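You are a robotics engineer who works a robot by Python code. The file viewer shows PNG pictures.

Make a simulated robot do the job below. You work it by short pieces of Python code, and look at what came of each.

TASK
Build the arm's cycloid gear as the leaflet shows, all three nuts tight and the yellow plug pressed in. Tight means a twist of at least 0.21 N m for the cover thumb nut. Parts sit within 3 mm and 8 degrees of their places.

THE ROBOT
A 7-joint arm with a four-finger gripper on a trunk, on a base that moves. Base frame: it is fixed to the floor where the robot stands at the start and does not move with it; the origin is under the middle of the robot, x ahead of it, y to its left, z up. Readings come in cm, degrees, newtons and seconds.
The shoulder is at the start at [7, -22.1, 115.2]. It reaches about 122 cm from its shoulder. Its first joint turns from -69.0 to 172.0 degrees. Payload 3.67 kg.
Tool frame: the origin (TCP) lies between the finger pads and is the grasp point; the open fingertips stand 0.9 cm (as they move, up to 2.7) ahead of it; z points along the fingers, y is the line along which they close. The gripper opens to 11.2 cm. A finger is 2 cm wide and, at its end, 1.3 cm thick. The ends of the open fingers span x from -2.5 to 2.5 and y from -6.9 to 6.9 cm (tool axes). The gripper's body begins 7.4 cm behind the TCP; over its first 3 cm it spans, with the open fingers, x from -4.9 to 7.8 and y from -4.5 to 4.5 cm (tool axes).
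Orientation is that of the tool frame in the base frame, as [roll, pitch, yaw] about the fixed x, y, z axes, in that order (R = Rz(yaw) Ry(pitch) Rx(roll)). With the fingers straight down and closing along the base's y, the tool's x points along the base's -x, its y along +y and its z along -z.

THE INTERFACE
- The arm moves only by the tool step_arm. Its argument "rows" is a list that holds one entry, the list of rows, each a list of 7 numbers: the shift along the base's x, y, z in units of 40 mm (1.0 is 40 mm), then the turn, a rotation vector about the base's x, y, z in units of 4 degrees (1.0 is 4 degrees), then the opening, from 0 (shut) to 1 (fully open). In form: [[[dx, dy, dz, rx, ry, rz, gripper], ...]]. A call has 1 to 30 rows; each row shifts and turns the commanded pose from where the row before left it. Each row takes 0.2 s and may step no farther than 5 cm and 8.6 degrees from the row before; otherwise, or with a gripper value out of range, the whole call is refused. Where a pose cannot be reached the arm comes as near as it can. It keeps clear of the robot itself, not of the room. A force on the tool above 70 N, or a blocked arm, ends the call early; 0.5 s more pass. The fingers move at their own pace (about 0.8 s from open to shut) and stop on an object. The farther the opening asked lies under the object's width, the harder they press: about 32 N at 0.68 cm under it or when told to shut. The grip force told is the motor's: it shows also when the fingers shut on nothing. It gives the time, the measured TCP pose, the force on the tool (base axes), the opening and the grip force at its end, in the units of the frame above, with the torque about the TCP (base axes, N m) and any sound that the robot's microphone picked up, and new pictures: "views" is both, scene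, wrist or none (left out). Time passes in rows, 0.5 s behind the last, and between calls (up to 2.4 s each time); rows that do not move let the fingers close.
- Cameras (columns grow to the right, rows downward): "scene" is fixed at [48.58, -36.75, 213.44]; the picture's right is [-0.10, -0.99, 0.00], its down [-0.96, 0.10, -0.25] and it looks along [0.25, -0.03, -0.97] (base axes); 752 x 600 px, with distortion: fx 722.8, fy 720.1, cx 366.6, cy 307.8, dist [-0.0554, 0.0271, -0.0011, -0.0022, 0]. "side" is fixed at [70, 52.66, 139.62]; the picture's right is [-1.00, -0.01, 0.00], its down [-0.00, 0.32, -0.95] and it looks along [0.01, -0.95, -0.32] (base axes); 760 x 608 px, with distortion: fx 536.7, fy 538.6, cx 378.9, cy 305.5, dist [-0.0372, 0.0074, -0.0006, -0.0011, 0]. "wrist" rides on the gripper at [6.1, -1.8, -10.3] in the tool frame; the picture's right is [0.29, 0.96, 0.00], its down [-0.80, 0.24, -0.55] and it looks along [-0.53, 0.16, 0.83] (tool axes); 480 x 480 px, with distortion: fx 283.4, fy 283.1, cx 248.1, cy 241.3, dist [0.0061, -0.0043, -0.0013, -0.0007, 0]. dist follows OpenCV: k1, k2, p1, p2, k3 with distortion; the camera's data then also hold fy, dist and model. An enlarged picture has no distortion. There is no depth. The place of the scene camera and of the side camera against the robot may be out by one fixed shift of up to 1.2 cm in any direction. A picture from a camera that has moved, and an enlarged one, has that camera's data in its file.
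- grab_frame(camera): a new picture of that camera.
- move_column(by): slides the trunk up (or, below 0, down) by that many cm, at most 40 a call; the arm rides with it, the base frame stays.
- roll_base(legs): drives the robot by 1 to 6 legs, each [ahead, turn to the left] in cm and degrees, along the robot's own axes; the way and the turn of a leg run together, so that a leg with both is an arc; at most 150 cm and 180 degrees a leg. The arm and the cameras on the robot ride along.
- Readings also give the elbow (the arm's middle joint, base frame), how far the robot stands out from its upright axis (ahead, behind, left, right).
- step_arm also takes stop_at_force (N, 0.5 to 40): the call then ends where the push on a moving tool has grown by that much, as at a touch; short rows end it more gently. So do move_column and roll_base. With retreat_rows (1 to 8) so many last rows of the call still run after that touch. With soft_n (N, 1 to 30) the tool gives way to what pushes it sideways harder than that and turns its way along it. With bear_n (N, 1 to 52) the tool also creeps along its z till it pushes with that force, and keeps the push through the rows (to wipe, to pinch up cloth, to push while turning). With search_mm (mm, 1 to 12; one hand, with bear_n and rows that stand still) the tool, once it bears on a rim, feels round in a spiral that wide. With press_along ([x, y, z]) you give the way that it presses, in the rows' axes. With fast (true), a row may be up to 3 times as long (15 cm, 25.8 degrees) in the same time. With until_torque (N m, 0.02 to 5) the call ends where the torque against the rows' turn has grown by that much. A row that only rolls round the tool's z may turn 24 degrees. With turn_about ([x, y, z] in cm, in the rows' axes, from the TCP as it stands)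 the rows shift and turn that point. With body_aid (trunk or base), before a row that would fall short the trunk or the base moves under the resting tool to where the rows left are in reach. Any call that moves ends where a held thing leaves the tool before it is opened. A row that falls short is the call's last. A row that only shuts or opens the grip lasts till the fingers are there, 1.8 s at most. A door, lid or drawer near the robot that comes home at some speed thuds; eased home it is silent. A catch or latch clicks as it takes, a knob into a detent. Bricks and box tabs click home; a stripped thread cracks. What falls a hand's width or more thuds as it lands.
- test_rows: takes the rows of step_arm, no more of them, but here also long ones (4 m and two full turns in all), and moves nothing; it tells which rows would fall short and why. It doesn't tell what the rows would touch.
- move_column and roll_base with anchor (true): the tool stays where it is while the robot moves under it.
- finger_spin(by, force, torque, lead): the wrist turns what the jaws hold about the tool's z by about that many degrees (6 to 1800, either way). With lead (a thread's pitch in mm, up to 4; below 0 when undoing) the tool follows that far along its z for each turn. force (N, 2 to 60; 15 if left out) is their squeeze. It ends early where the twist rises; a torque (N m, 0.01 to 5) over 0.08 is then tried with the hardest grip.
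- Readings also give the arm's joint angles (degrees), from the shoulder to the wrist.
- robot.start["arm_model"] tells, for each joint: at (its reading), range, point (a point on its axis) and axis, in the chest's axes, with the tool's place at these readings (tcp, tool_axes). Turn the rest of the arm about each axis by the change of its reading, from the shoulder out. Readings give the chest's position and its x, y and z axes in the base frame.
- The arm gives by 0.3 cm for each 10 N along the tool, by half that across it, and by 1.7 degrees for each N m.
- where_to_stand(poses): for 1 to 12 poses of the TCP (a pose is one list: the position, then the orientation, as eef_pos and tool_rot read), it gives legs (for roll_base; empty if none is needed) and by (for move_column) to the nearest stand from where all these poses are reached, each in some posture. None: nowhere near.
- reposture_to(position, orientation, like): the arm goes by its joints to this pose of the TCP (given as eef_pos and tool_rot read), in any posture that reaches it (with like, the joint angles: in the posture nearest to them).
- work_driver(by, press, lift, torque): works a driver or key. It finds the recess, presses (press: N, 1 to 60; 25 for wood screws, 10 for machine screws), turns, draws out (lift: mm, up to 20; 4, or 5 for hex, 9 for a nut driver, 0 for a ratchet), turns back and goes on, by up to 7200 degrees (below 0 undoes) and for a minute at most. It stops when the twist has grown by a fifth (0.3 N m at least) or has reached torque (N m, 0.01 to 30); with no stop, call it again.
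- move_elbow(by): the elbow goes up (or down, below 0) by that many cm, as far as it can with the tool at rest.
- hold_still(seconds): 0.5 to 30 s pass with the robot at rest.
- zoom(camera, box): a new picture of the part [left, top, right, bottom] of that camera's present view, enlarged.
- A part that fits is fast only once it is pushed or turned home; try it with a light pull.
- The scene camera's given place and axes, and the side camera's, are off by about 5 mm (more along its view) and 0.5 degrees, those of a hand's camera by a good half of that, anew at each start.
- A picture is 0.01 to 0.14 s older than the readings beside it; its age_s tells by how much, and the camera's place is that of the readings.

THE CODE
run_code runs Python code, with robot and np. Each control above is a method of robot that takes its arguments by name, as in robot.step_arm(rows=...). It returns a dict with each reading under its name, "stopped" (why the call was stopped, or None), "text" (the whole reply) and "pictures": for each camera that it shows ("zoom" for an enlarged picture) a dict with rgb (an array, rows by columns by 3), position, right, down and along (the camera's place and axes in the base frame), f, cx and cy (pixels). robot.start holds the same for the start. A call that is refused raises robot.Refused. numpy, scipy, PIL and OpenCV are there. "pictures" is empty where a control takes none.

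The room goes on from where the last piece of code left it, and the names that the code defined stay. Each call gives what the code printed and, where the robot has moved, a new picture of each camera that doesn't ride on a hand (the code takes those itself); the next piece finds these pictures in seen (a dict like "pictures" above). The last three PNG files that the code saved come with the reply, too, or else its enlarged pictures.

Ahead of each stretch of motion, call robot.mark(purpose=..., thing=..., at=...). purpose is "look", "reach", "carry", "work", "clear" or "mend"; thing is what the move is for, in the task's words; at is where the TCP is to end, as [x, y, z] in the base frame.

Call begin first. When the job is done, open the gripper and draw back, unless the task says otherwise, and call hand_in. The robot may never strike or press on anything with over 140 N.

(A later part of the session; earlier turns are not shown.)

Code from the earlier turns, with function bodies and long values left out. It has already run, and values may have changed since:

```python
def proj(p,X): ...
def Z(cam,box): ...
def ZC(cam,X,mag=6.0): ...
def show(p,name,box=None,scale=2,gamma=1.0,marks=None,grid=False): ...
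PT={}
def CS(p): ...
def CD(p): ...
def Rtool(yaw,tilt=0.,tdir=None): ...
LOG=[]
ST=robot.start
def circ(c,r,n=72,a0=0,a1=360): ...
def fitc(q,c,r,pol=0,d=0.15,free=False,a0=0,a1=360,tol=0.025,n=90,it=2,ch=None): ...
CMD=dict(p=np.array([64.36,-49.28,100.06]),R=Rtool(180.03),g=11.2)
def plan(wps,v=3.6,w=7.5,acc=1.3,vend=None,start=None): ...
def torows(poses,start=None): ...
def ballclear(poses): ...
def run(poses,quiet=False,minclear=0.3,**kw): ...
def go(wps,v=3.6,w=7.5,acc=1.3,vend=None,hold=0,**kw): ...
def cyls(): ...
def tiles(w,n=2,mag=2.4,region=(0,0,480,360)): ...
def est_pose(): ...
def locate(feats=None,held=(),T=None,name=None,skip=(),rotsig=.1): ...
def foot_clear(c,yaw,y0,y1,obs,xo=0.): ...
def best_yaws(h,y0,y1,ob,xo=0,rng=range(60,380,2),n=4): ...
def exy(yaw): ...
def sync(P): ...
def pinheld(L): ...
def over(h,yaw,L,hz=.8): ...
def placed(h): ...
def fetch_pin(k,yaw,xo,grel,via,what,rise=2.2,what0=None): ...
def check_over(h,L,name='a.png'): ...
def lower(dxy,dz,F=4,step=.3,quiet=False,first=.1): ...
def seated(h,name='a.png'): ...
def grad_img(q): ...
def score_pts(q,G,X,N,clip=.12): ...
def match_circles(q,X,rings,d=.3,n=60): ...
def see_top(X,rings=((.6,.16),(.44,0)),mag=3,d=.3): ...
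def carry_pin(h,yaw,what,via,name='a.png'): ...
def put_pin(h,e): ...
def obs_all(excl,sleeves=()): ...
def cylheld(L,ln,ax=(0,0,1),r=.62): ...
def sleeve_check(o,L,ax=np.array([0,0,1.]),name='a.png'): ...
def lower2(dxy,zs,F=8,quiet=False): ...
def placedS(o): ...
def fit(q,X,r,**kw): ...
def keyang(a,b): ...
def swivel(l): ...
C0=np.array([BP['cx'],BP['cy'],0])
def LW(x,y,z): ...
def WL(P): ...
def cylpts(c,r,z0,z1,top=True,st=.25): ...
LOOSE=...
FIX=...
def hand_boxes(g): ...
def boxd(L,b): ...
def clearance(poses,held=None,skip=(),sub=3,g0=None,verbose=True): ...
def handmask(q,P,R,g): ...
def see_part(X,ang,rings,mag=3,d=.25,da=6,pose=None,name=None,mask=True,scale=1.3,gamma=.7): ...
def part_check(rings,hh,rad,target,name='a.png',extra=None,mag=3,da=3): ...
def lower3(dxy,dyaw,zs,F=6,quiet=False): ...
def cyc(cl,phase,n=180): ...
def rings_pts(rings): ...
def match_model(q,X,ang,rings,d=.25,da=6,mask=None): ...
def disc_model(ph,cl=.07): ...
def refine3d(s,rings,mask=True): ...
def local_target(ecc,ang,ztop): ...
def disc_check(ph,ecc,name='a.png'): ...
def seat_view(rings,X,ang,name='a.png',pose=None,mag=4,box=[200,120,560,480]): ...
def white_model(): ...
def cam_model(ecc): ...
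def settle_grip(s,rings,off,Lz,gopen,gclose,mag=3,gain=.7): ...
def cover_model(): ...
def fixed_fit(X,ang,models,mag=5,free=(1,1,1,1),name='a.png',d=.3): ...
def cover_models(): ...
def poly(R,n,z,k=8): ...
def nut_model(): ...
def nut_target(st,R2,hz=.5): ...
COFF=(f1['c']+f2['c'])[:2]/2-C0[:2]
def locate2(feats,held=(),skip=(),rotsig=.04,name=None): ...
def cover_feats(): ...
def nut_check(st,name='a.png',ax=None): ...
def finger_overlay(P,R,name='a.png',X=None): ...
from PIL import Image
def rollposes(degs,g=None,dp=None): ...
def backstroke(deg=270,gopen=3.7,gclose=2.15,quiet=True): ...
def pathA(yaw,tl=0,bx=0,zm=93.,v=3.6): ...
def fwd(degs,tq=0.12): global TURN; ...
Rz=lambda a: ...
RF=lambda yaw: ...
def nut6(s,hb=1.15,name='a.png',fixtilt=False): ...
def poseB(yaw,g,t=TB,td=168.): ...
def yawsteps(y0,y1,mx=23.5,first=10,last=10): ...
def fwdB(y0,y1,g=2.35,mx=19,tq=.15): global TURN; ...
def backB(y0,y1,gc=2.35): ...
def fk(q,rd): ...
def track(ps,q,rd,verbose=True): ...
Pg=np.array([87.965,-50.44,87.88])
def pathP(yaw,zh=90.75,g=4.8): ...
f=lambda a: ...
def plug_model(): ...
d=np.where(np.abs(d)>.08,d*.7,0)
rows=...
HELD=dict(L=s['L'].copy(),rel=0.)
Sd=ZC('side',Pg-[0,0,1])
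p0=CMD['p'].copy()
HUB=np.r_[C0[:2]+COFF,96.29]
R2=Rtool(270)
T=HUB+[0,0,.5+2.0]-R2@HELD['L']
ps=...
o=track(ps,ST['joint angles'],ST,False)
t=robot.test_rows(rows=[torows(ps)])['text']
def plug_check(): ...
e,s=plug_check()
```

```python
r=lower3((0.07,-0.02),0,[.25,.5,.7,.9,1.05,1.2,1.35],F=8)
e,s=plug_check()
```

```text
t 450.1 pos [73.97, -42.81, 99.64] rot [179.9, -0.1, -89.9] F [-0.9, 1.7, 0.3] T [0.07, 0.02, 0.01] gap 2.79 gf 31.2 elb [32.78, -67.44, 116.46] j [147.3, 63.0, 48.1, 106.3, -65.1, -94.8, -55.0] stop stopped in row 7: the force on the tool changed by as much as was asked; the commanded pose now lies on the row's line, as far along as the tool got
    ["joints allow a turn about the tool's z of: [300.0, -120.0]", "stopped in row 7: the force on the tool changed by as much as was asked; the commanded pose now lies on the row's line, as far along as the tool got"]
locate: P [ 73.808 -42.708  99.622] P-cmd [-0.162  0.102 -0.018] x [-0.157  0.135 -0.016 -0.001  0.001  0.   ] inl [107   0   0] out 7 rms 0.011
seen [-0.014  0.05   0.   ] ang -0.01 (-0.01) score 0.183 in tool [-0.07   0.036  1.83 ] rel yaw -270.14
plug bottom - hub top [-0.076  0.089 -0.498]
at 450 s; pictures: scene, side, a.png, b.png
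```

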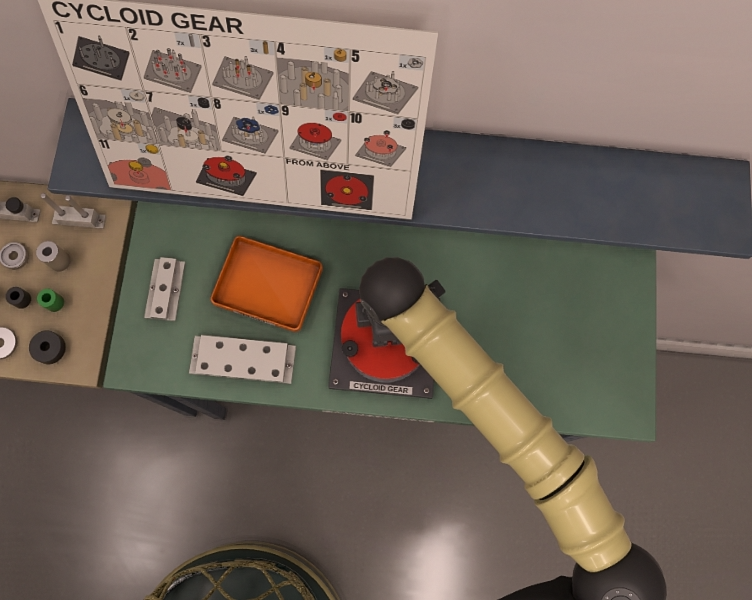

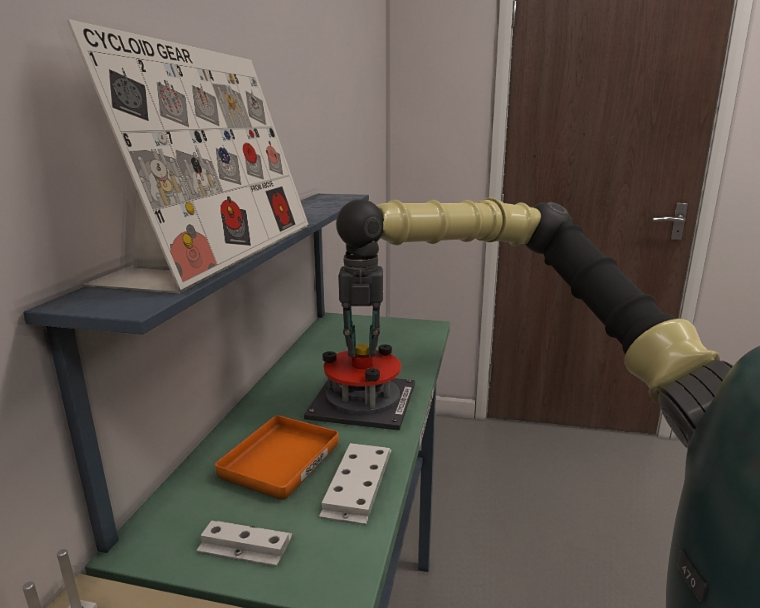

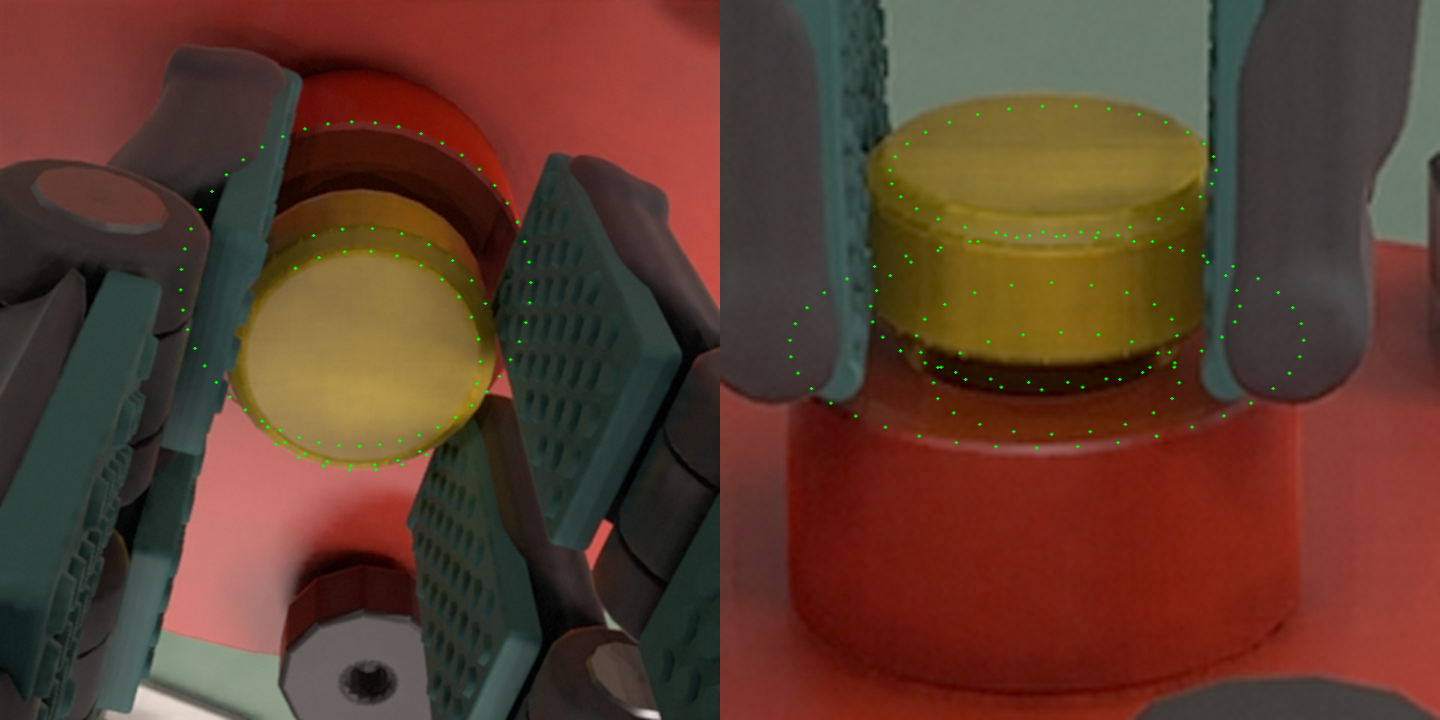

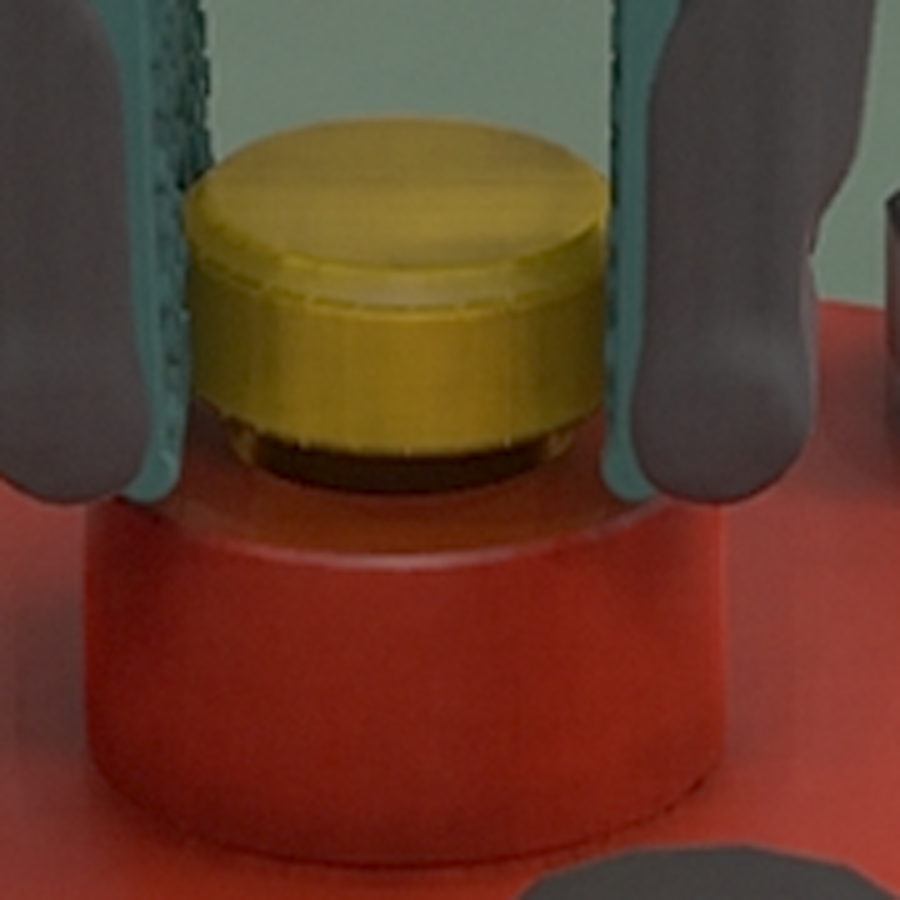

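```python
robot.mark(purpose='work',thing='the yellow plug',at=[73.95,-42.8,99.2])
r=run([(CMD['p'].copy(),CMD['R'],2.0)]*8,bear_n=30)
print(r['text'])
e,s=plug_check()
```

```text
t 451.8 pos [73.91, -42.72, 99.03] rot [-179.4, -0.3, -89.9] F [2.8, -2.3, 29.1] T [-0.04, -0.07, 0.06] gap 2.79 gf 30.2 elb [33.2, -67.28, 116.02] j [147.2, 63.2, 47.7, 106.7, -65.8, -94.0, -55.0] stop None
    ['mean force: [2.22, -0.94, 21.18]', "joints allow a turn about the tool's z of: [310.0, -120.0]", 'heard: snap']
clock: 451.8
eef_pos: [73.91, -42.72, 99.03]
tool_rot: [-179.4, -0.3, -89.9]
force: [2.8, -2.3, 29.1]
mean force: [2.22, -0.94, 21.18]
ft_torque: [-0.04, -0.07, 0.06]
finger_gap: 2.79
grip_force: 30.2
joint angles: [147.2, 63.2, 47.7, 106.7, -65.8, -94.0, -55.0]
elbow: [33.2, -67.28, 116.02]
joints allow a turn about the tool's z of: [310.0, -120.0]
trunk travel left (down, up): [-40.5, 43.5]
robot x, y, heading: [9.74, 0.03, -0.2]
stands out: [69.4, 28.0, 30.0, 76.8]
chest position: [9.64, 0.07, 95.75]
chest axes: [[1.0, -0.0012, 0.0013], [0.0012, 1.0, -0.0004], [-0.0013, 0.0004, 1.0]]
heard: snap
locate: P [ 73.796 -42.681  99.106] P-cmd [-0.114  0.039  0.076] x [-0.165  0.103  0.048 -0.002  0.001  0.   ] inl [108   0   0] out 8 rms 0.011
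seen [0.004 0.075 0.   ] ang -0.00 (-0.00) score 0.184 in tool [-0.095  0.018  1.83 ] rel yaw -270.21
plug bottom - hub top [-0.05   0.133 -1.014]
at 452 s; pictures: scene, side, a.png, b.png
```

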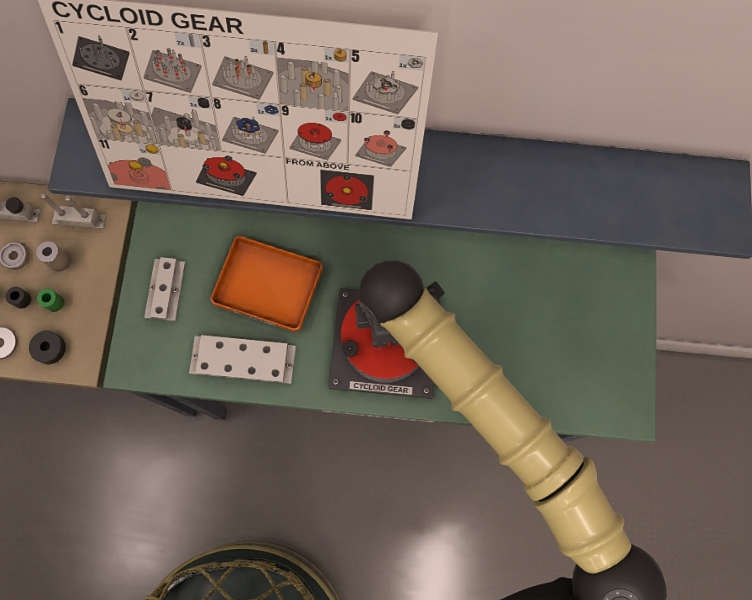

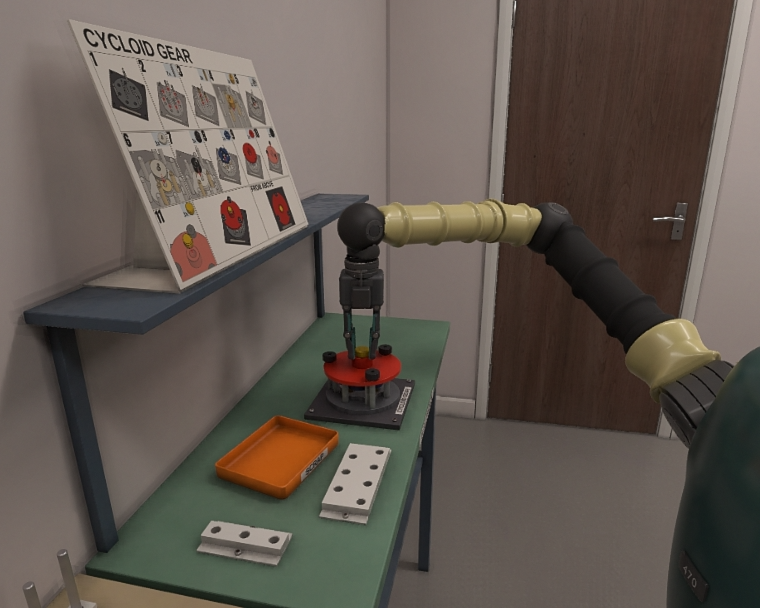

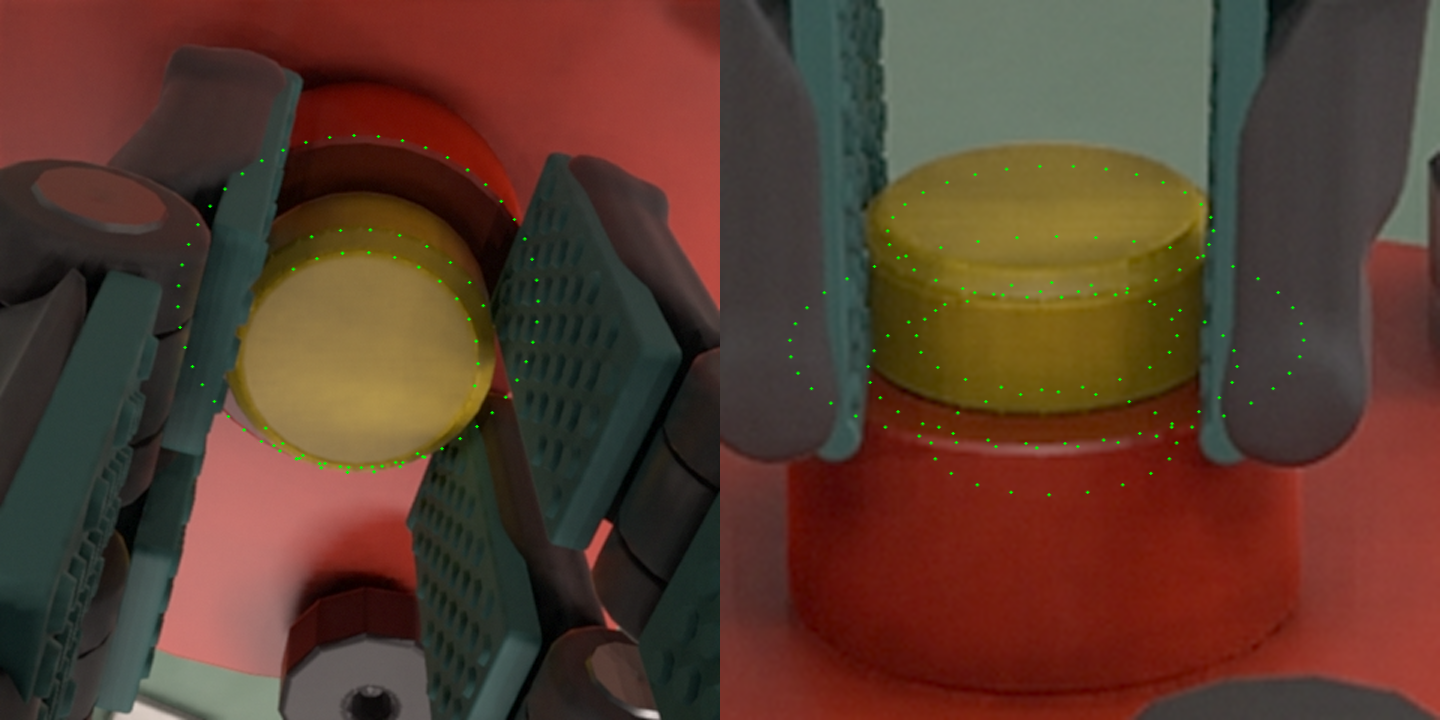

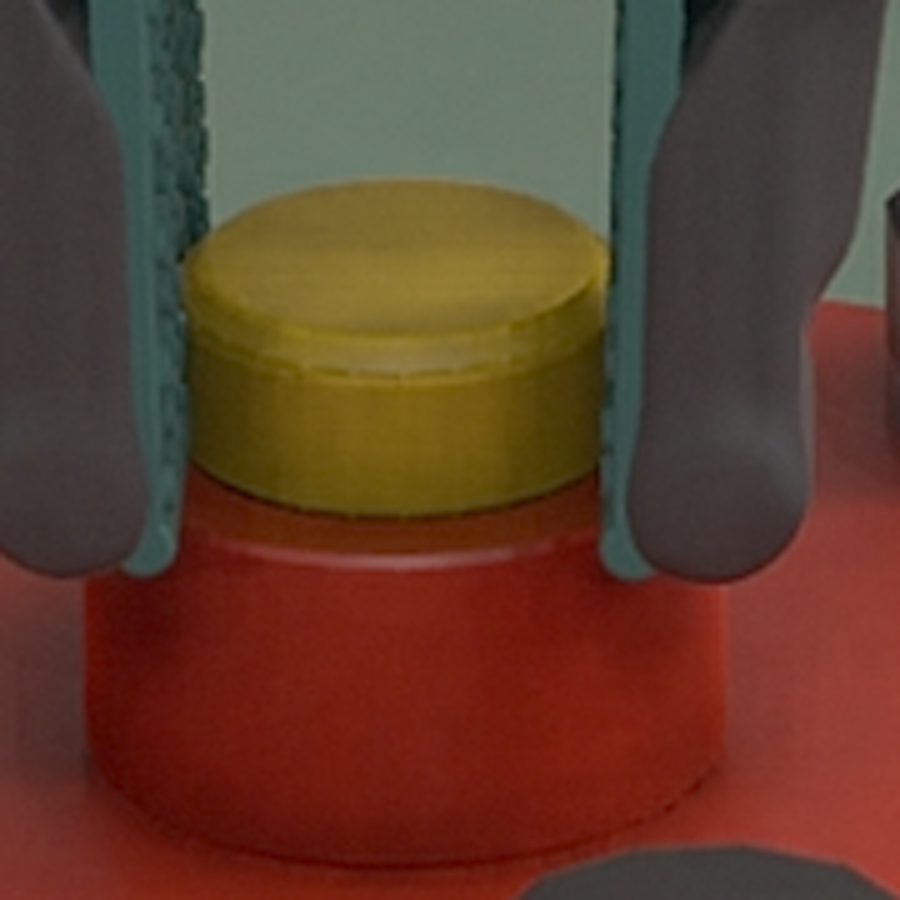

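```python
p0=CMD['p'].copy()
r=run([(p0+[0,0,z],CMD['R'],2.0) for z in (.3,.55,.7,.7,.7)])
Fz=r['mean force'][2]
dz=float(np.clip((Fz+4)*0.03,0,.45));print('dz',dz)
if dz>.02:
    p0=CMD['p'].copy();r=run([(p0+[0,0,z],CMD['R'],2.0) for z in (dz/2,dz,dz,dz)])
Sd=ZC('side',HUB+[0,0,.6]);show(Sd,'b.png',box=[290,210,470,390],scale=5,gamma=.7)
```

```text
t 452.9 pos [73.93, -42.72, 99.03] rot [-179.5, -0.3, -89.9] F [1.7, -0.1, 13.5] T [0.01, -0.11, 0.03] gap 2.79 gf 31.0 elb [32.82, -67.1, 116.2] j [147.5, 63.1, 47.4, 106.7, -65.6, -94.0, -55.0] stop None
    ['mean force: [1.4, 0.12, 13.98]', "joints allow a turn about the tool's z of: [310.0, -120.0]"]
    meas-cmd [ 0.02  0.   -0.7 ] [-0.     0.1   -0.001]
dz 0.45
t 453.8 pos [73.93, -42.73, 99.04] rot [-179.7, -0.2, -89.8] F [0.1, 1.1, 4.7] T [0.02, -0.1, 0.02] gap 2.79 gf 30.5 elb [32.96, -67.35, 116.07] j [147.5, 63.1, 47.4, 106.7, -65.5, -94.0, -55.0] stop None
    ['mean force: [0.38, 2.33, 4.79]', "joints allow a turn about the tool's z of: [300.0, -120.0]"]
    meas-cmd [ 0.02 -0.01 -1.14] [0.099 0.3   0.099]
at 454 s; pictures: scene, side, b.png
```

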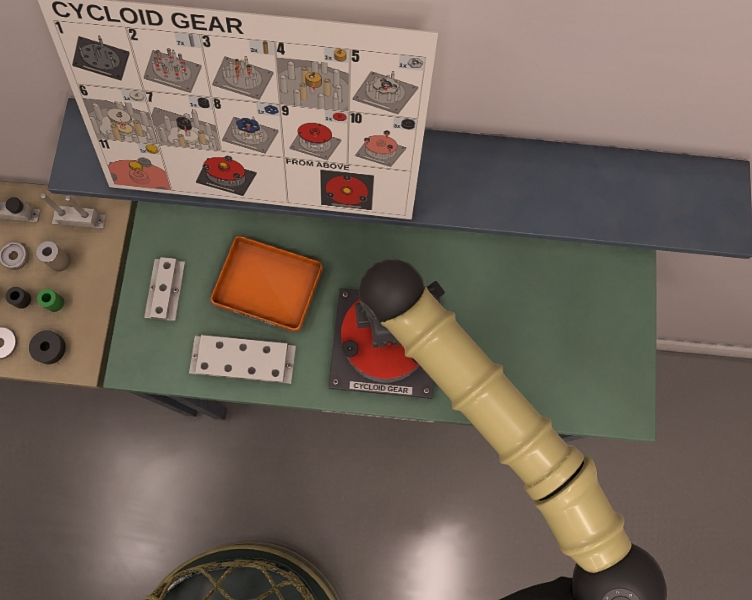

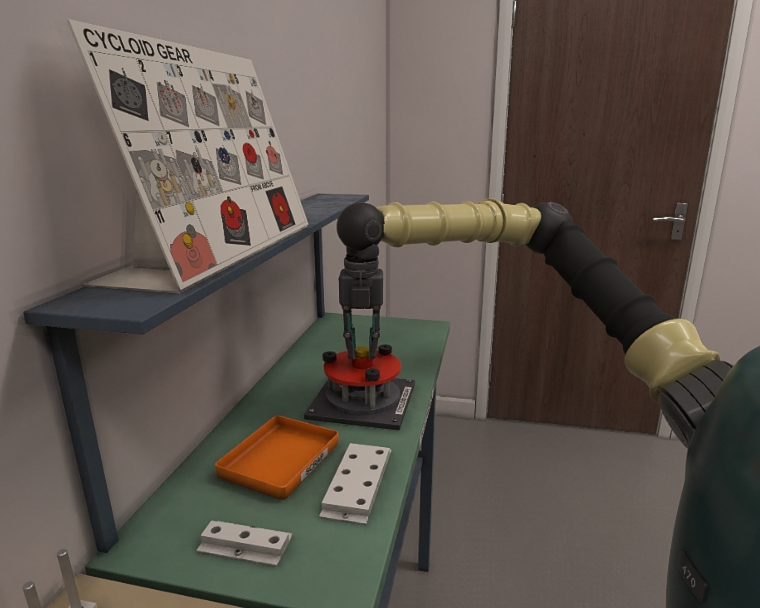

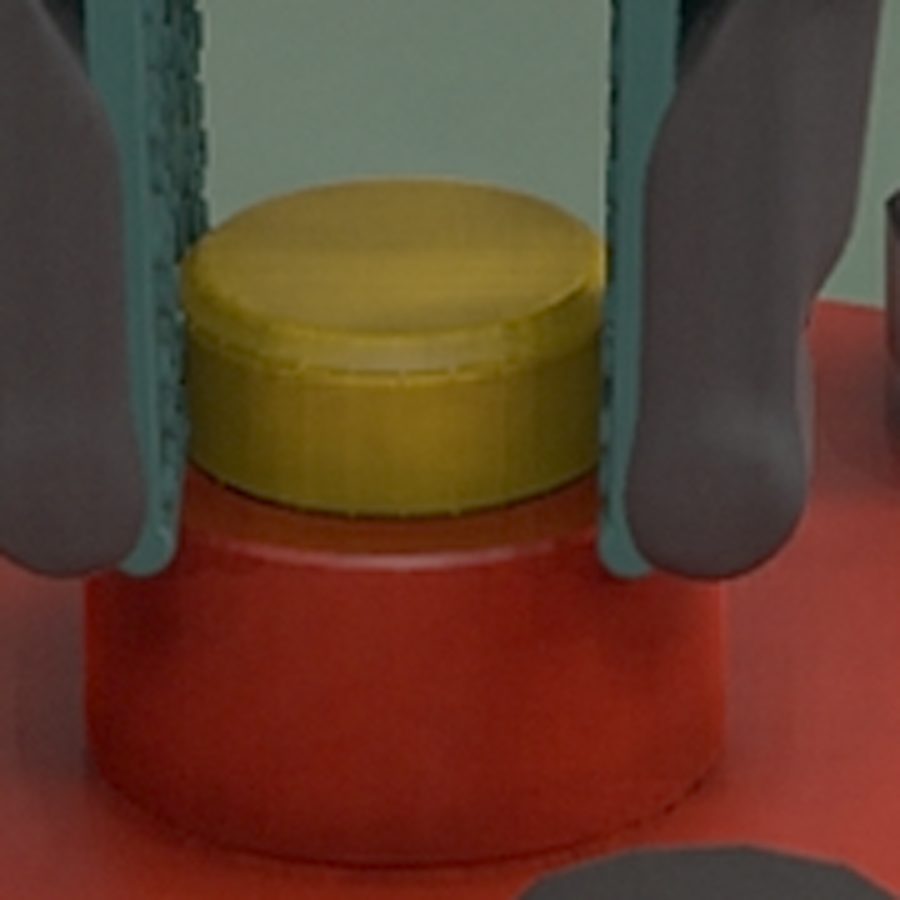

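```python
p0=CMD['p'].copy();r=run([(p0+[0,0,z],CMD['R'],2.0) for z in (.22,.42,.42,.42)])
Sd=ZC('side',HUB+[0,0,.6]);show(Sd,'b.png',box=[290,210,470,390],scale=5,gamma=.7)
```

```text
t 454.7 pos [73.95, -42.74, 99.04] rot [-180.0, -0.1, -89.9] F [-0.9, 3.7, -4.1] T [0.12, -0.01, -0.02] gap 2.79 gf 31.3 elb [33.02, -67.27, 116.43] j [147.5, 63.0, 47.3, 106.6, -65.2, -94.2, -55.0] stop None
    ['mean force: [-0.5, 3.75, -3.75]', "joints allow a turn about the tool's z of: [300.0, -120.0]"]
    meas-cmd [ 0.04 -0.02 -1.56] [ 0.199  0.6   -0.002]
at 455 s; pictures: scene, side, b.png
```

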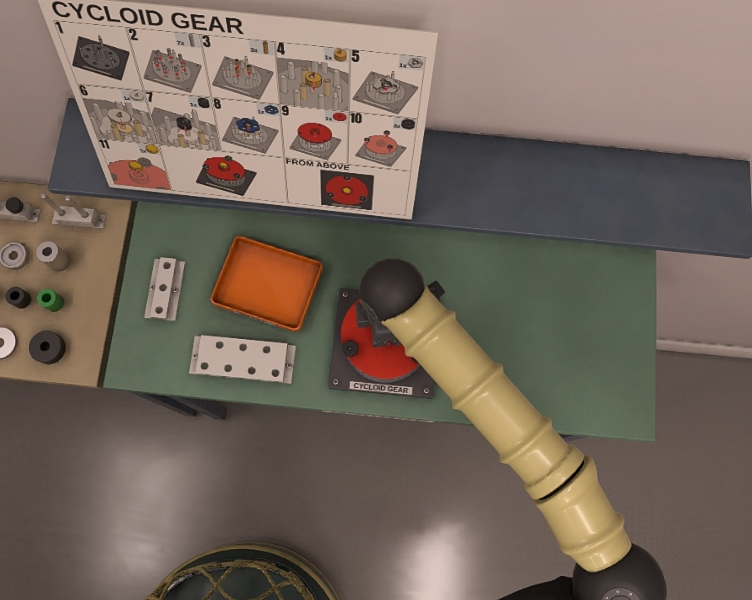

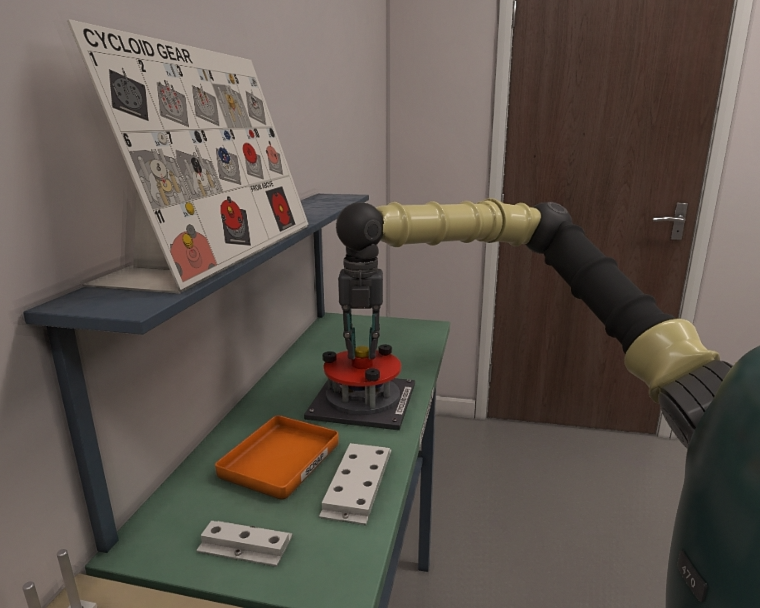

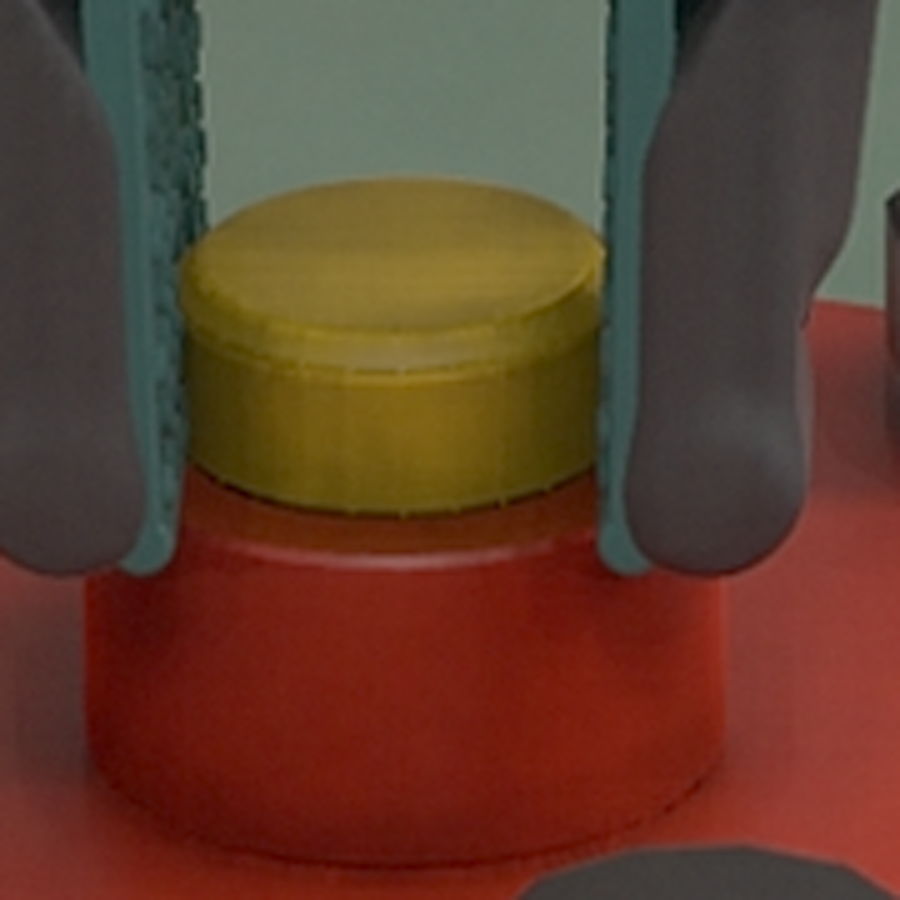

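```python
sync([73.95,-42.7,99.2]);p0=CMD['p'].copy();FIX['plugin']=cylpts(HUB[:2],1.5,96.29,97.5,True)
E=np.array([60.,-52.,106.])
ps=[(p0,CMD['R'],4.4)]+plan([(p0+[0,0,2.8],None,5.0),(p0+[-4,-2,5.6],Rtool(270,4,160),11.2),(E,Rtool(270,12,160),11.2)],v=3.4,vend=.8)
clearance(ps);t=robot.test_rows(rows=[torows(ps)])['text'];print(t)
assert t.startswith('every')
robot.mark(purpose='clear',thing='the yellow plug',at=[float(x) for x in E])
run(ps)
S1=ZC('scene',np.r_[C0[:2],93],5);S2=ZC('side',np.r_[C0[:2],92],6)
show(S1,'a.png',scale=1.4,gamma=.7);show(S2,'b.png',scale=1.6,gamma=.6)
lf=Z('scene',[160,130,420,230]);show(lf,'c.png',scale=1.6)
```

```text
n 10 ball 5.71 hand [(0, 0.23, 'hubtop'), (1, 0.79, 'hubtop')] held []
every row is in reach
t 457.9 pos [59.96, -52.06, 106.09] rot [-169.2, -3.7, -90.5] F [0.4, 0.0, 0.3] T [0.0, -0.01, 0.0] gap 11.17 gf 0.0 elb [21.69, -73.75, 102.91] j [156.8, 84.1, 61.2, 117.9, -75.4, -113.4, -55.9] stop None
    ["joints allow a turn about the tool's z of: [220.0, -110.0]"]
    meas-cmd [-0.04 -0.06  0.09] [ 0.382  0.491 -0.13 ]
at 458 s; pictures: scene, side, a.png, b.png, c.png
```

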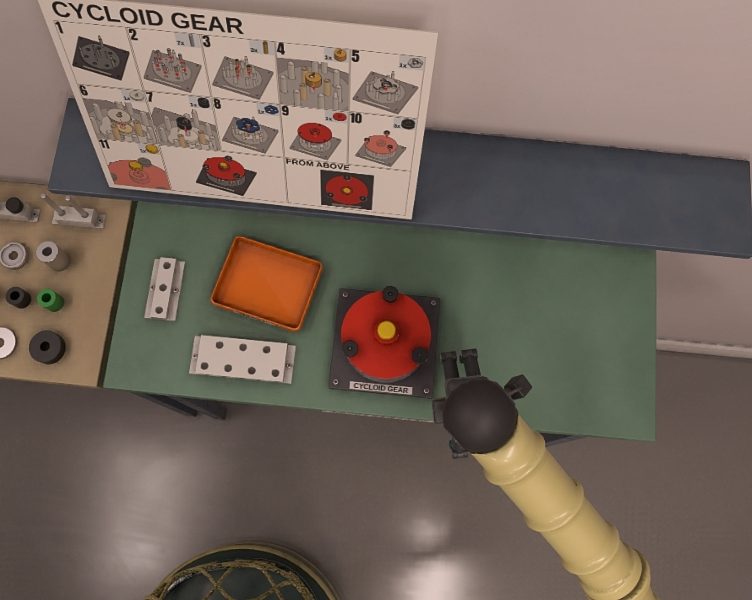

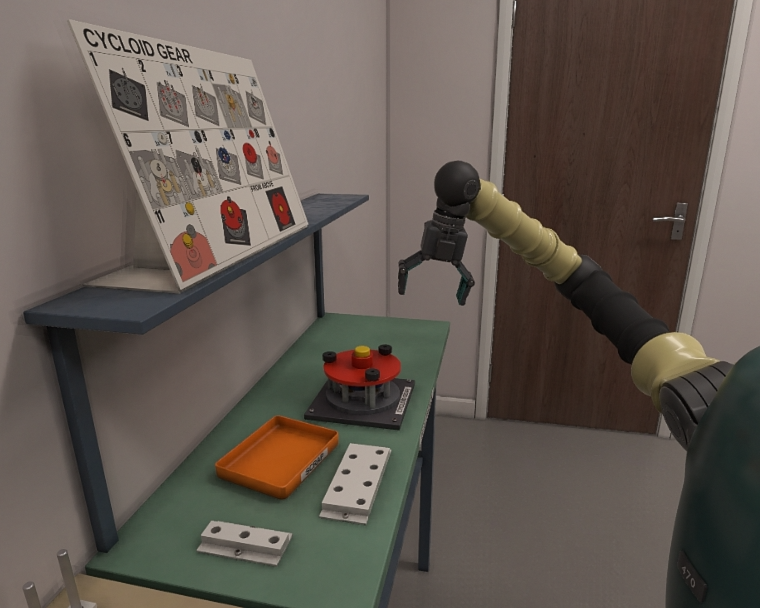

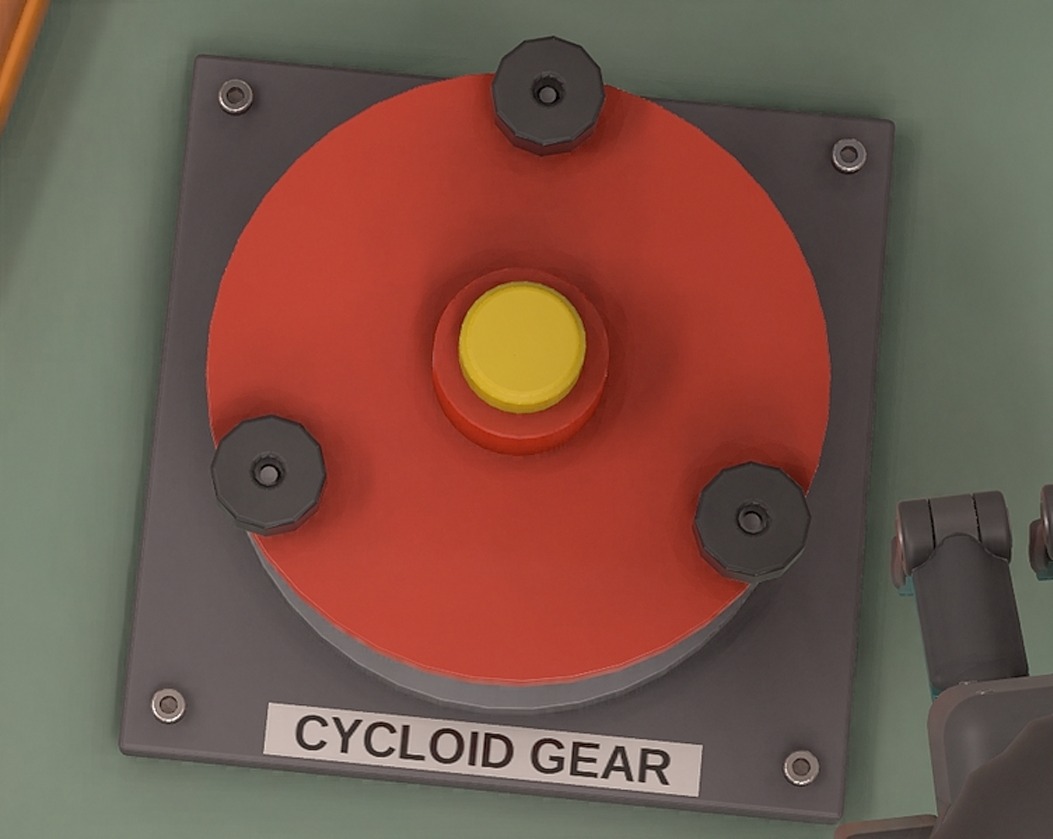

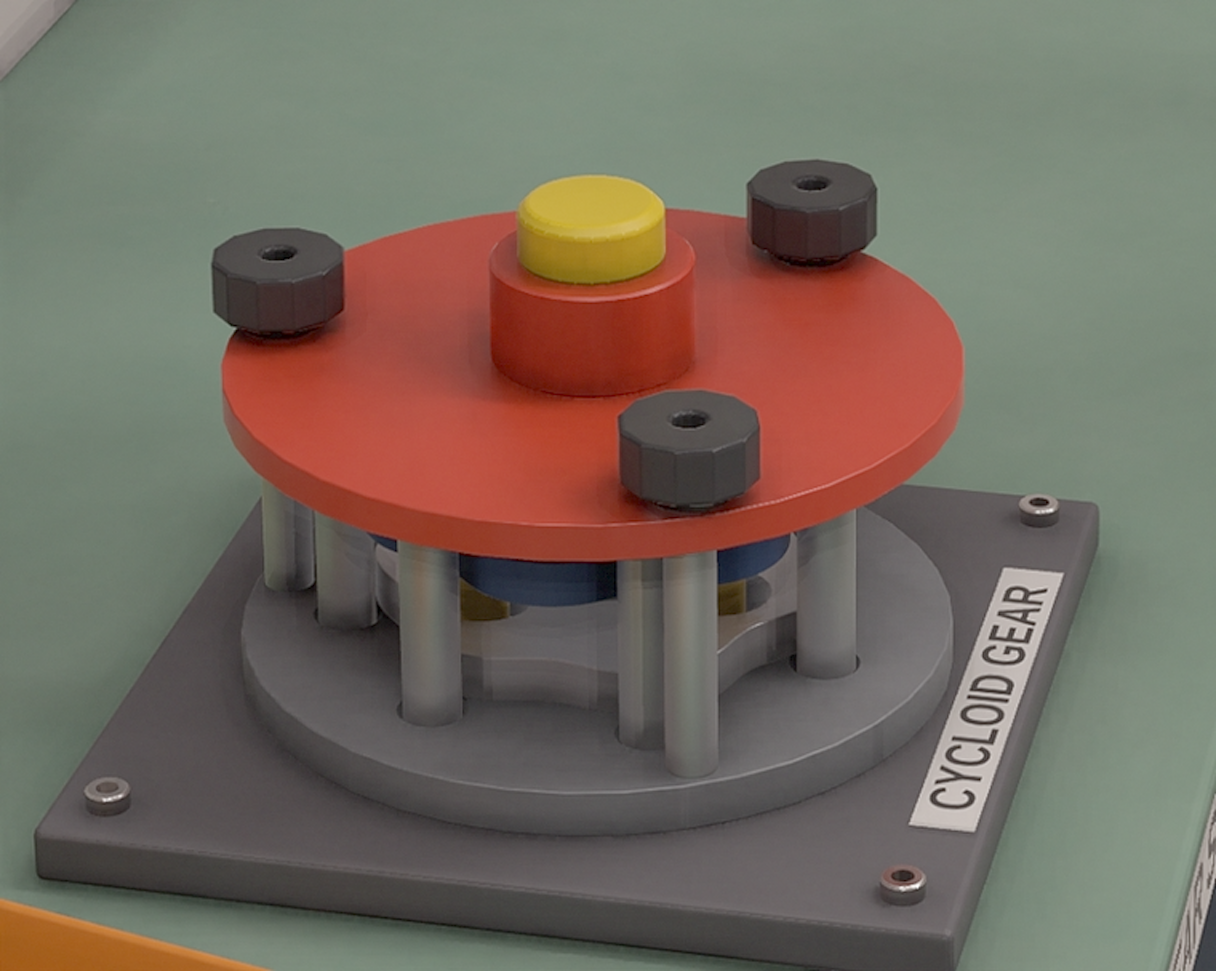

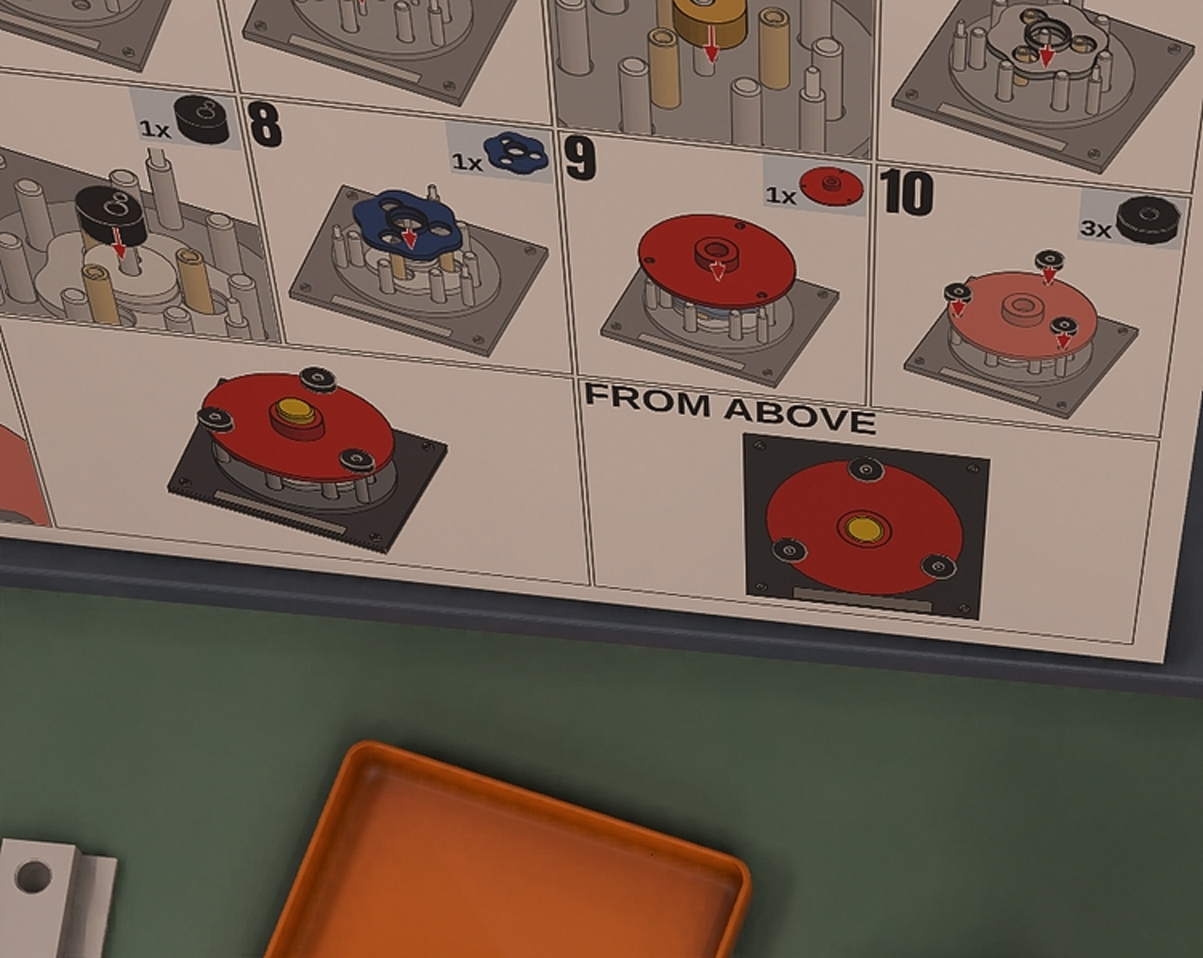

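```python
for k,a0 in(('sR',25),('sL',19),('sF',15.3)):
    X=PT[k]+[0,0,.56];q=CS(ZC('scene',X));c,a,sc,Y=match_model(q,X,a0,nut_model(),.15,10)
    qd=CD(ZC('side',X));G=grad_img(qd);Y0,N0=rings_pts(nut_model()[:2]);zs=np.arange(-.3,.31,.02)
    sz=[score_pts(qd,G,Y0@Rz(a).T+c+[0,0,z],N0@Rz(a).T,clip=.25).mean() for z in zs]
    print(k,'off',c-X,'turn since tightening %.1f'%(a-a0),'dz %.2f'%zs[np.argmax(sz)])
f=fitc(CS(ZC('scene',HUB+[0,0,1])),HUB+[0,0,1.02],1.5,d=.2);print('plug off',f['c'][:2]-HUB[:2],f['frac'])
print([(l['clock'],[x for x in l['text'].split('\n') if x.startswith('heard')]) for l in LOG if 'heard' in l['text']])
print('max force',max(np.linalg.norm(l['force']) for l in LOG))
Image.fromarray(np.hstack([robot.start['pictures']['scene']['rgb'],seen['scene']['rgb']])).save('a.png')
```

```text
sR off [-0.051  0.015  0.   ] turn since tightening 1.3 dz -0.02
sL off [-0.055  0.     0.   ] turn since tightening 3.3 dz -0.02
sF off [0.006 0.005 0.   ] turn since tightening 3.3 dz -0.02
plug off [ 0.008 -0.015] 0.9
[(451.8, ['heard: snap'])]
max force 29.32473358787766
at 458 s; pictures: a.png
```

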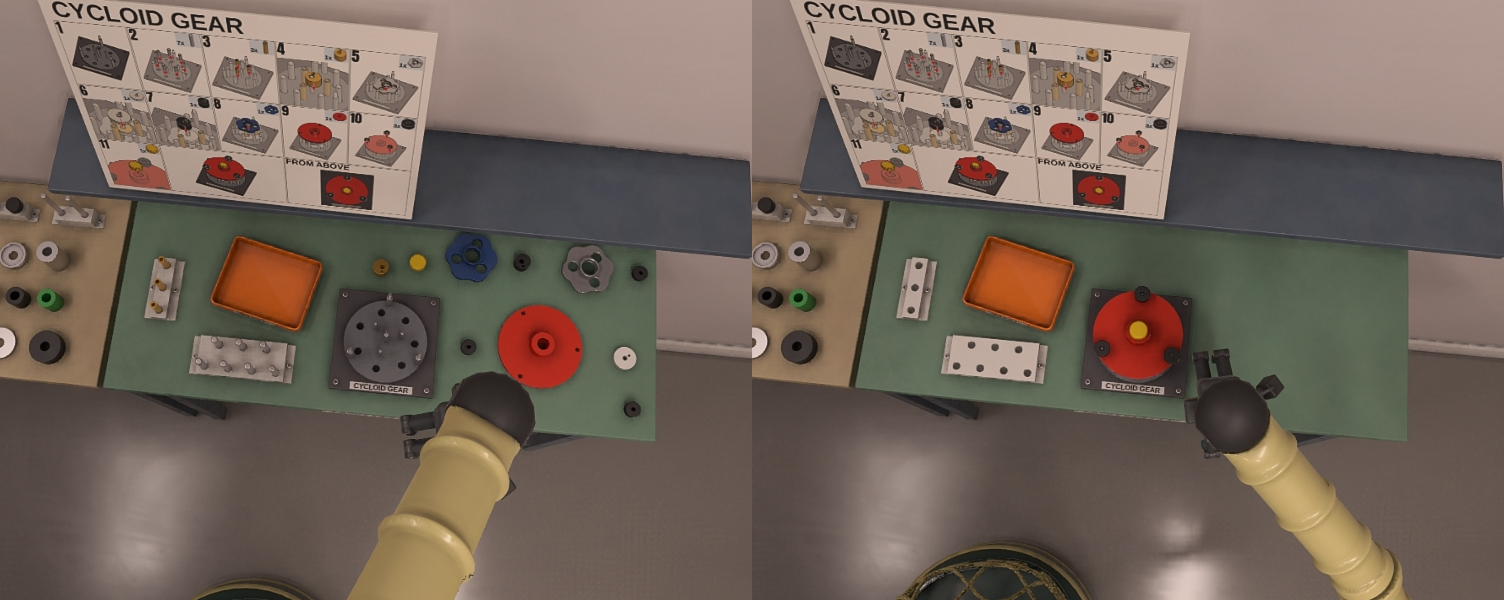

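Request:
hand_in()

```text
Handed in.
```

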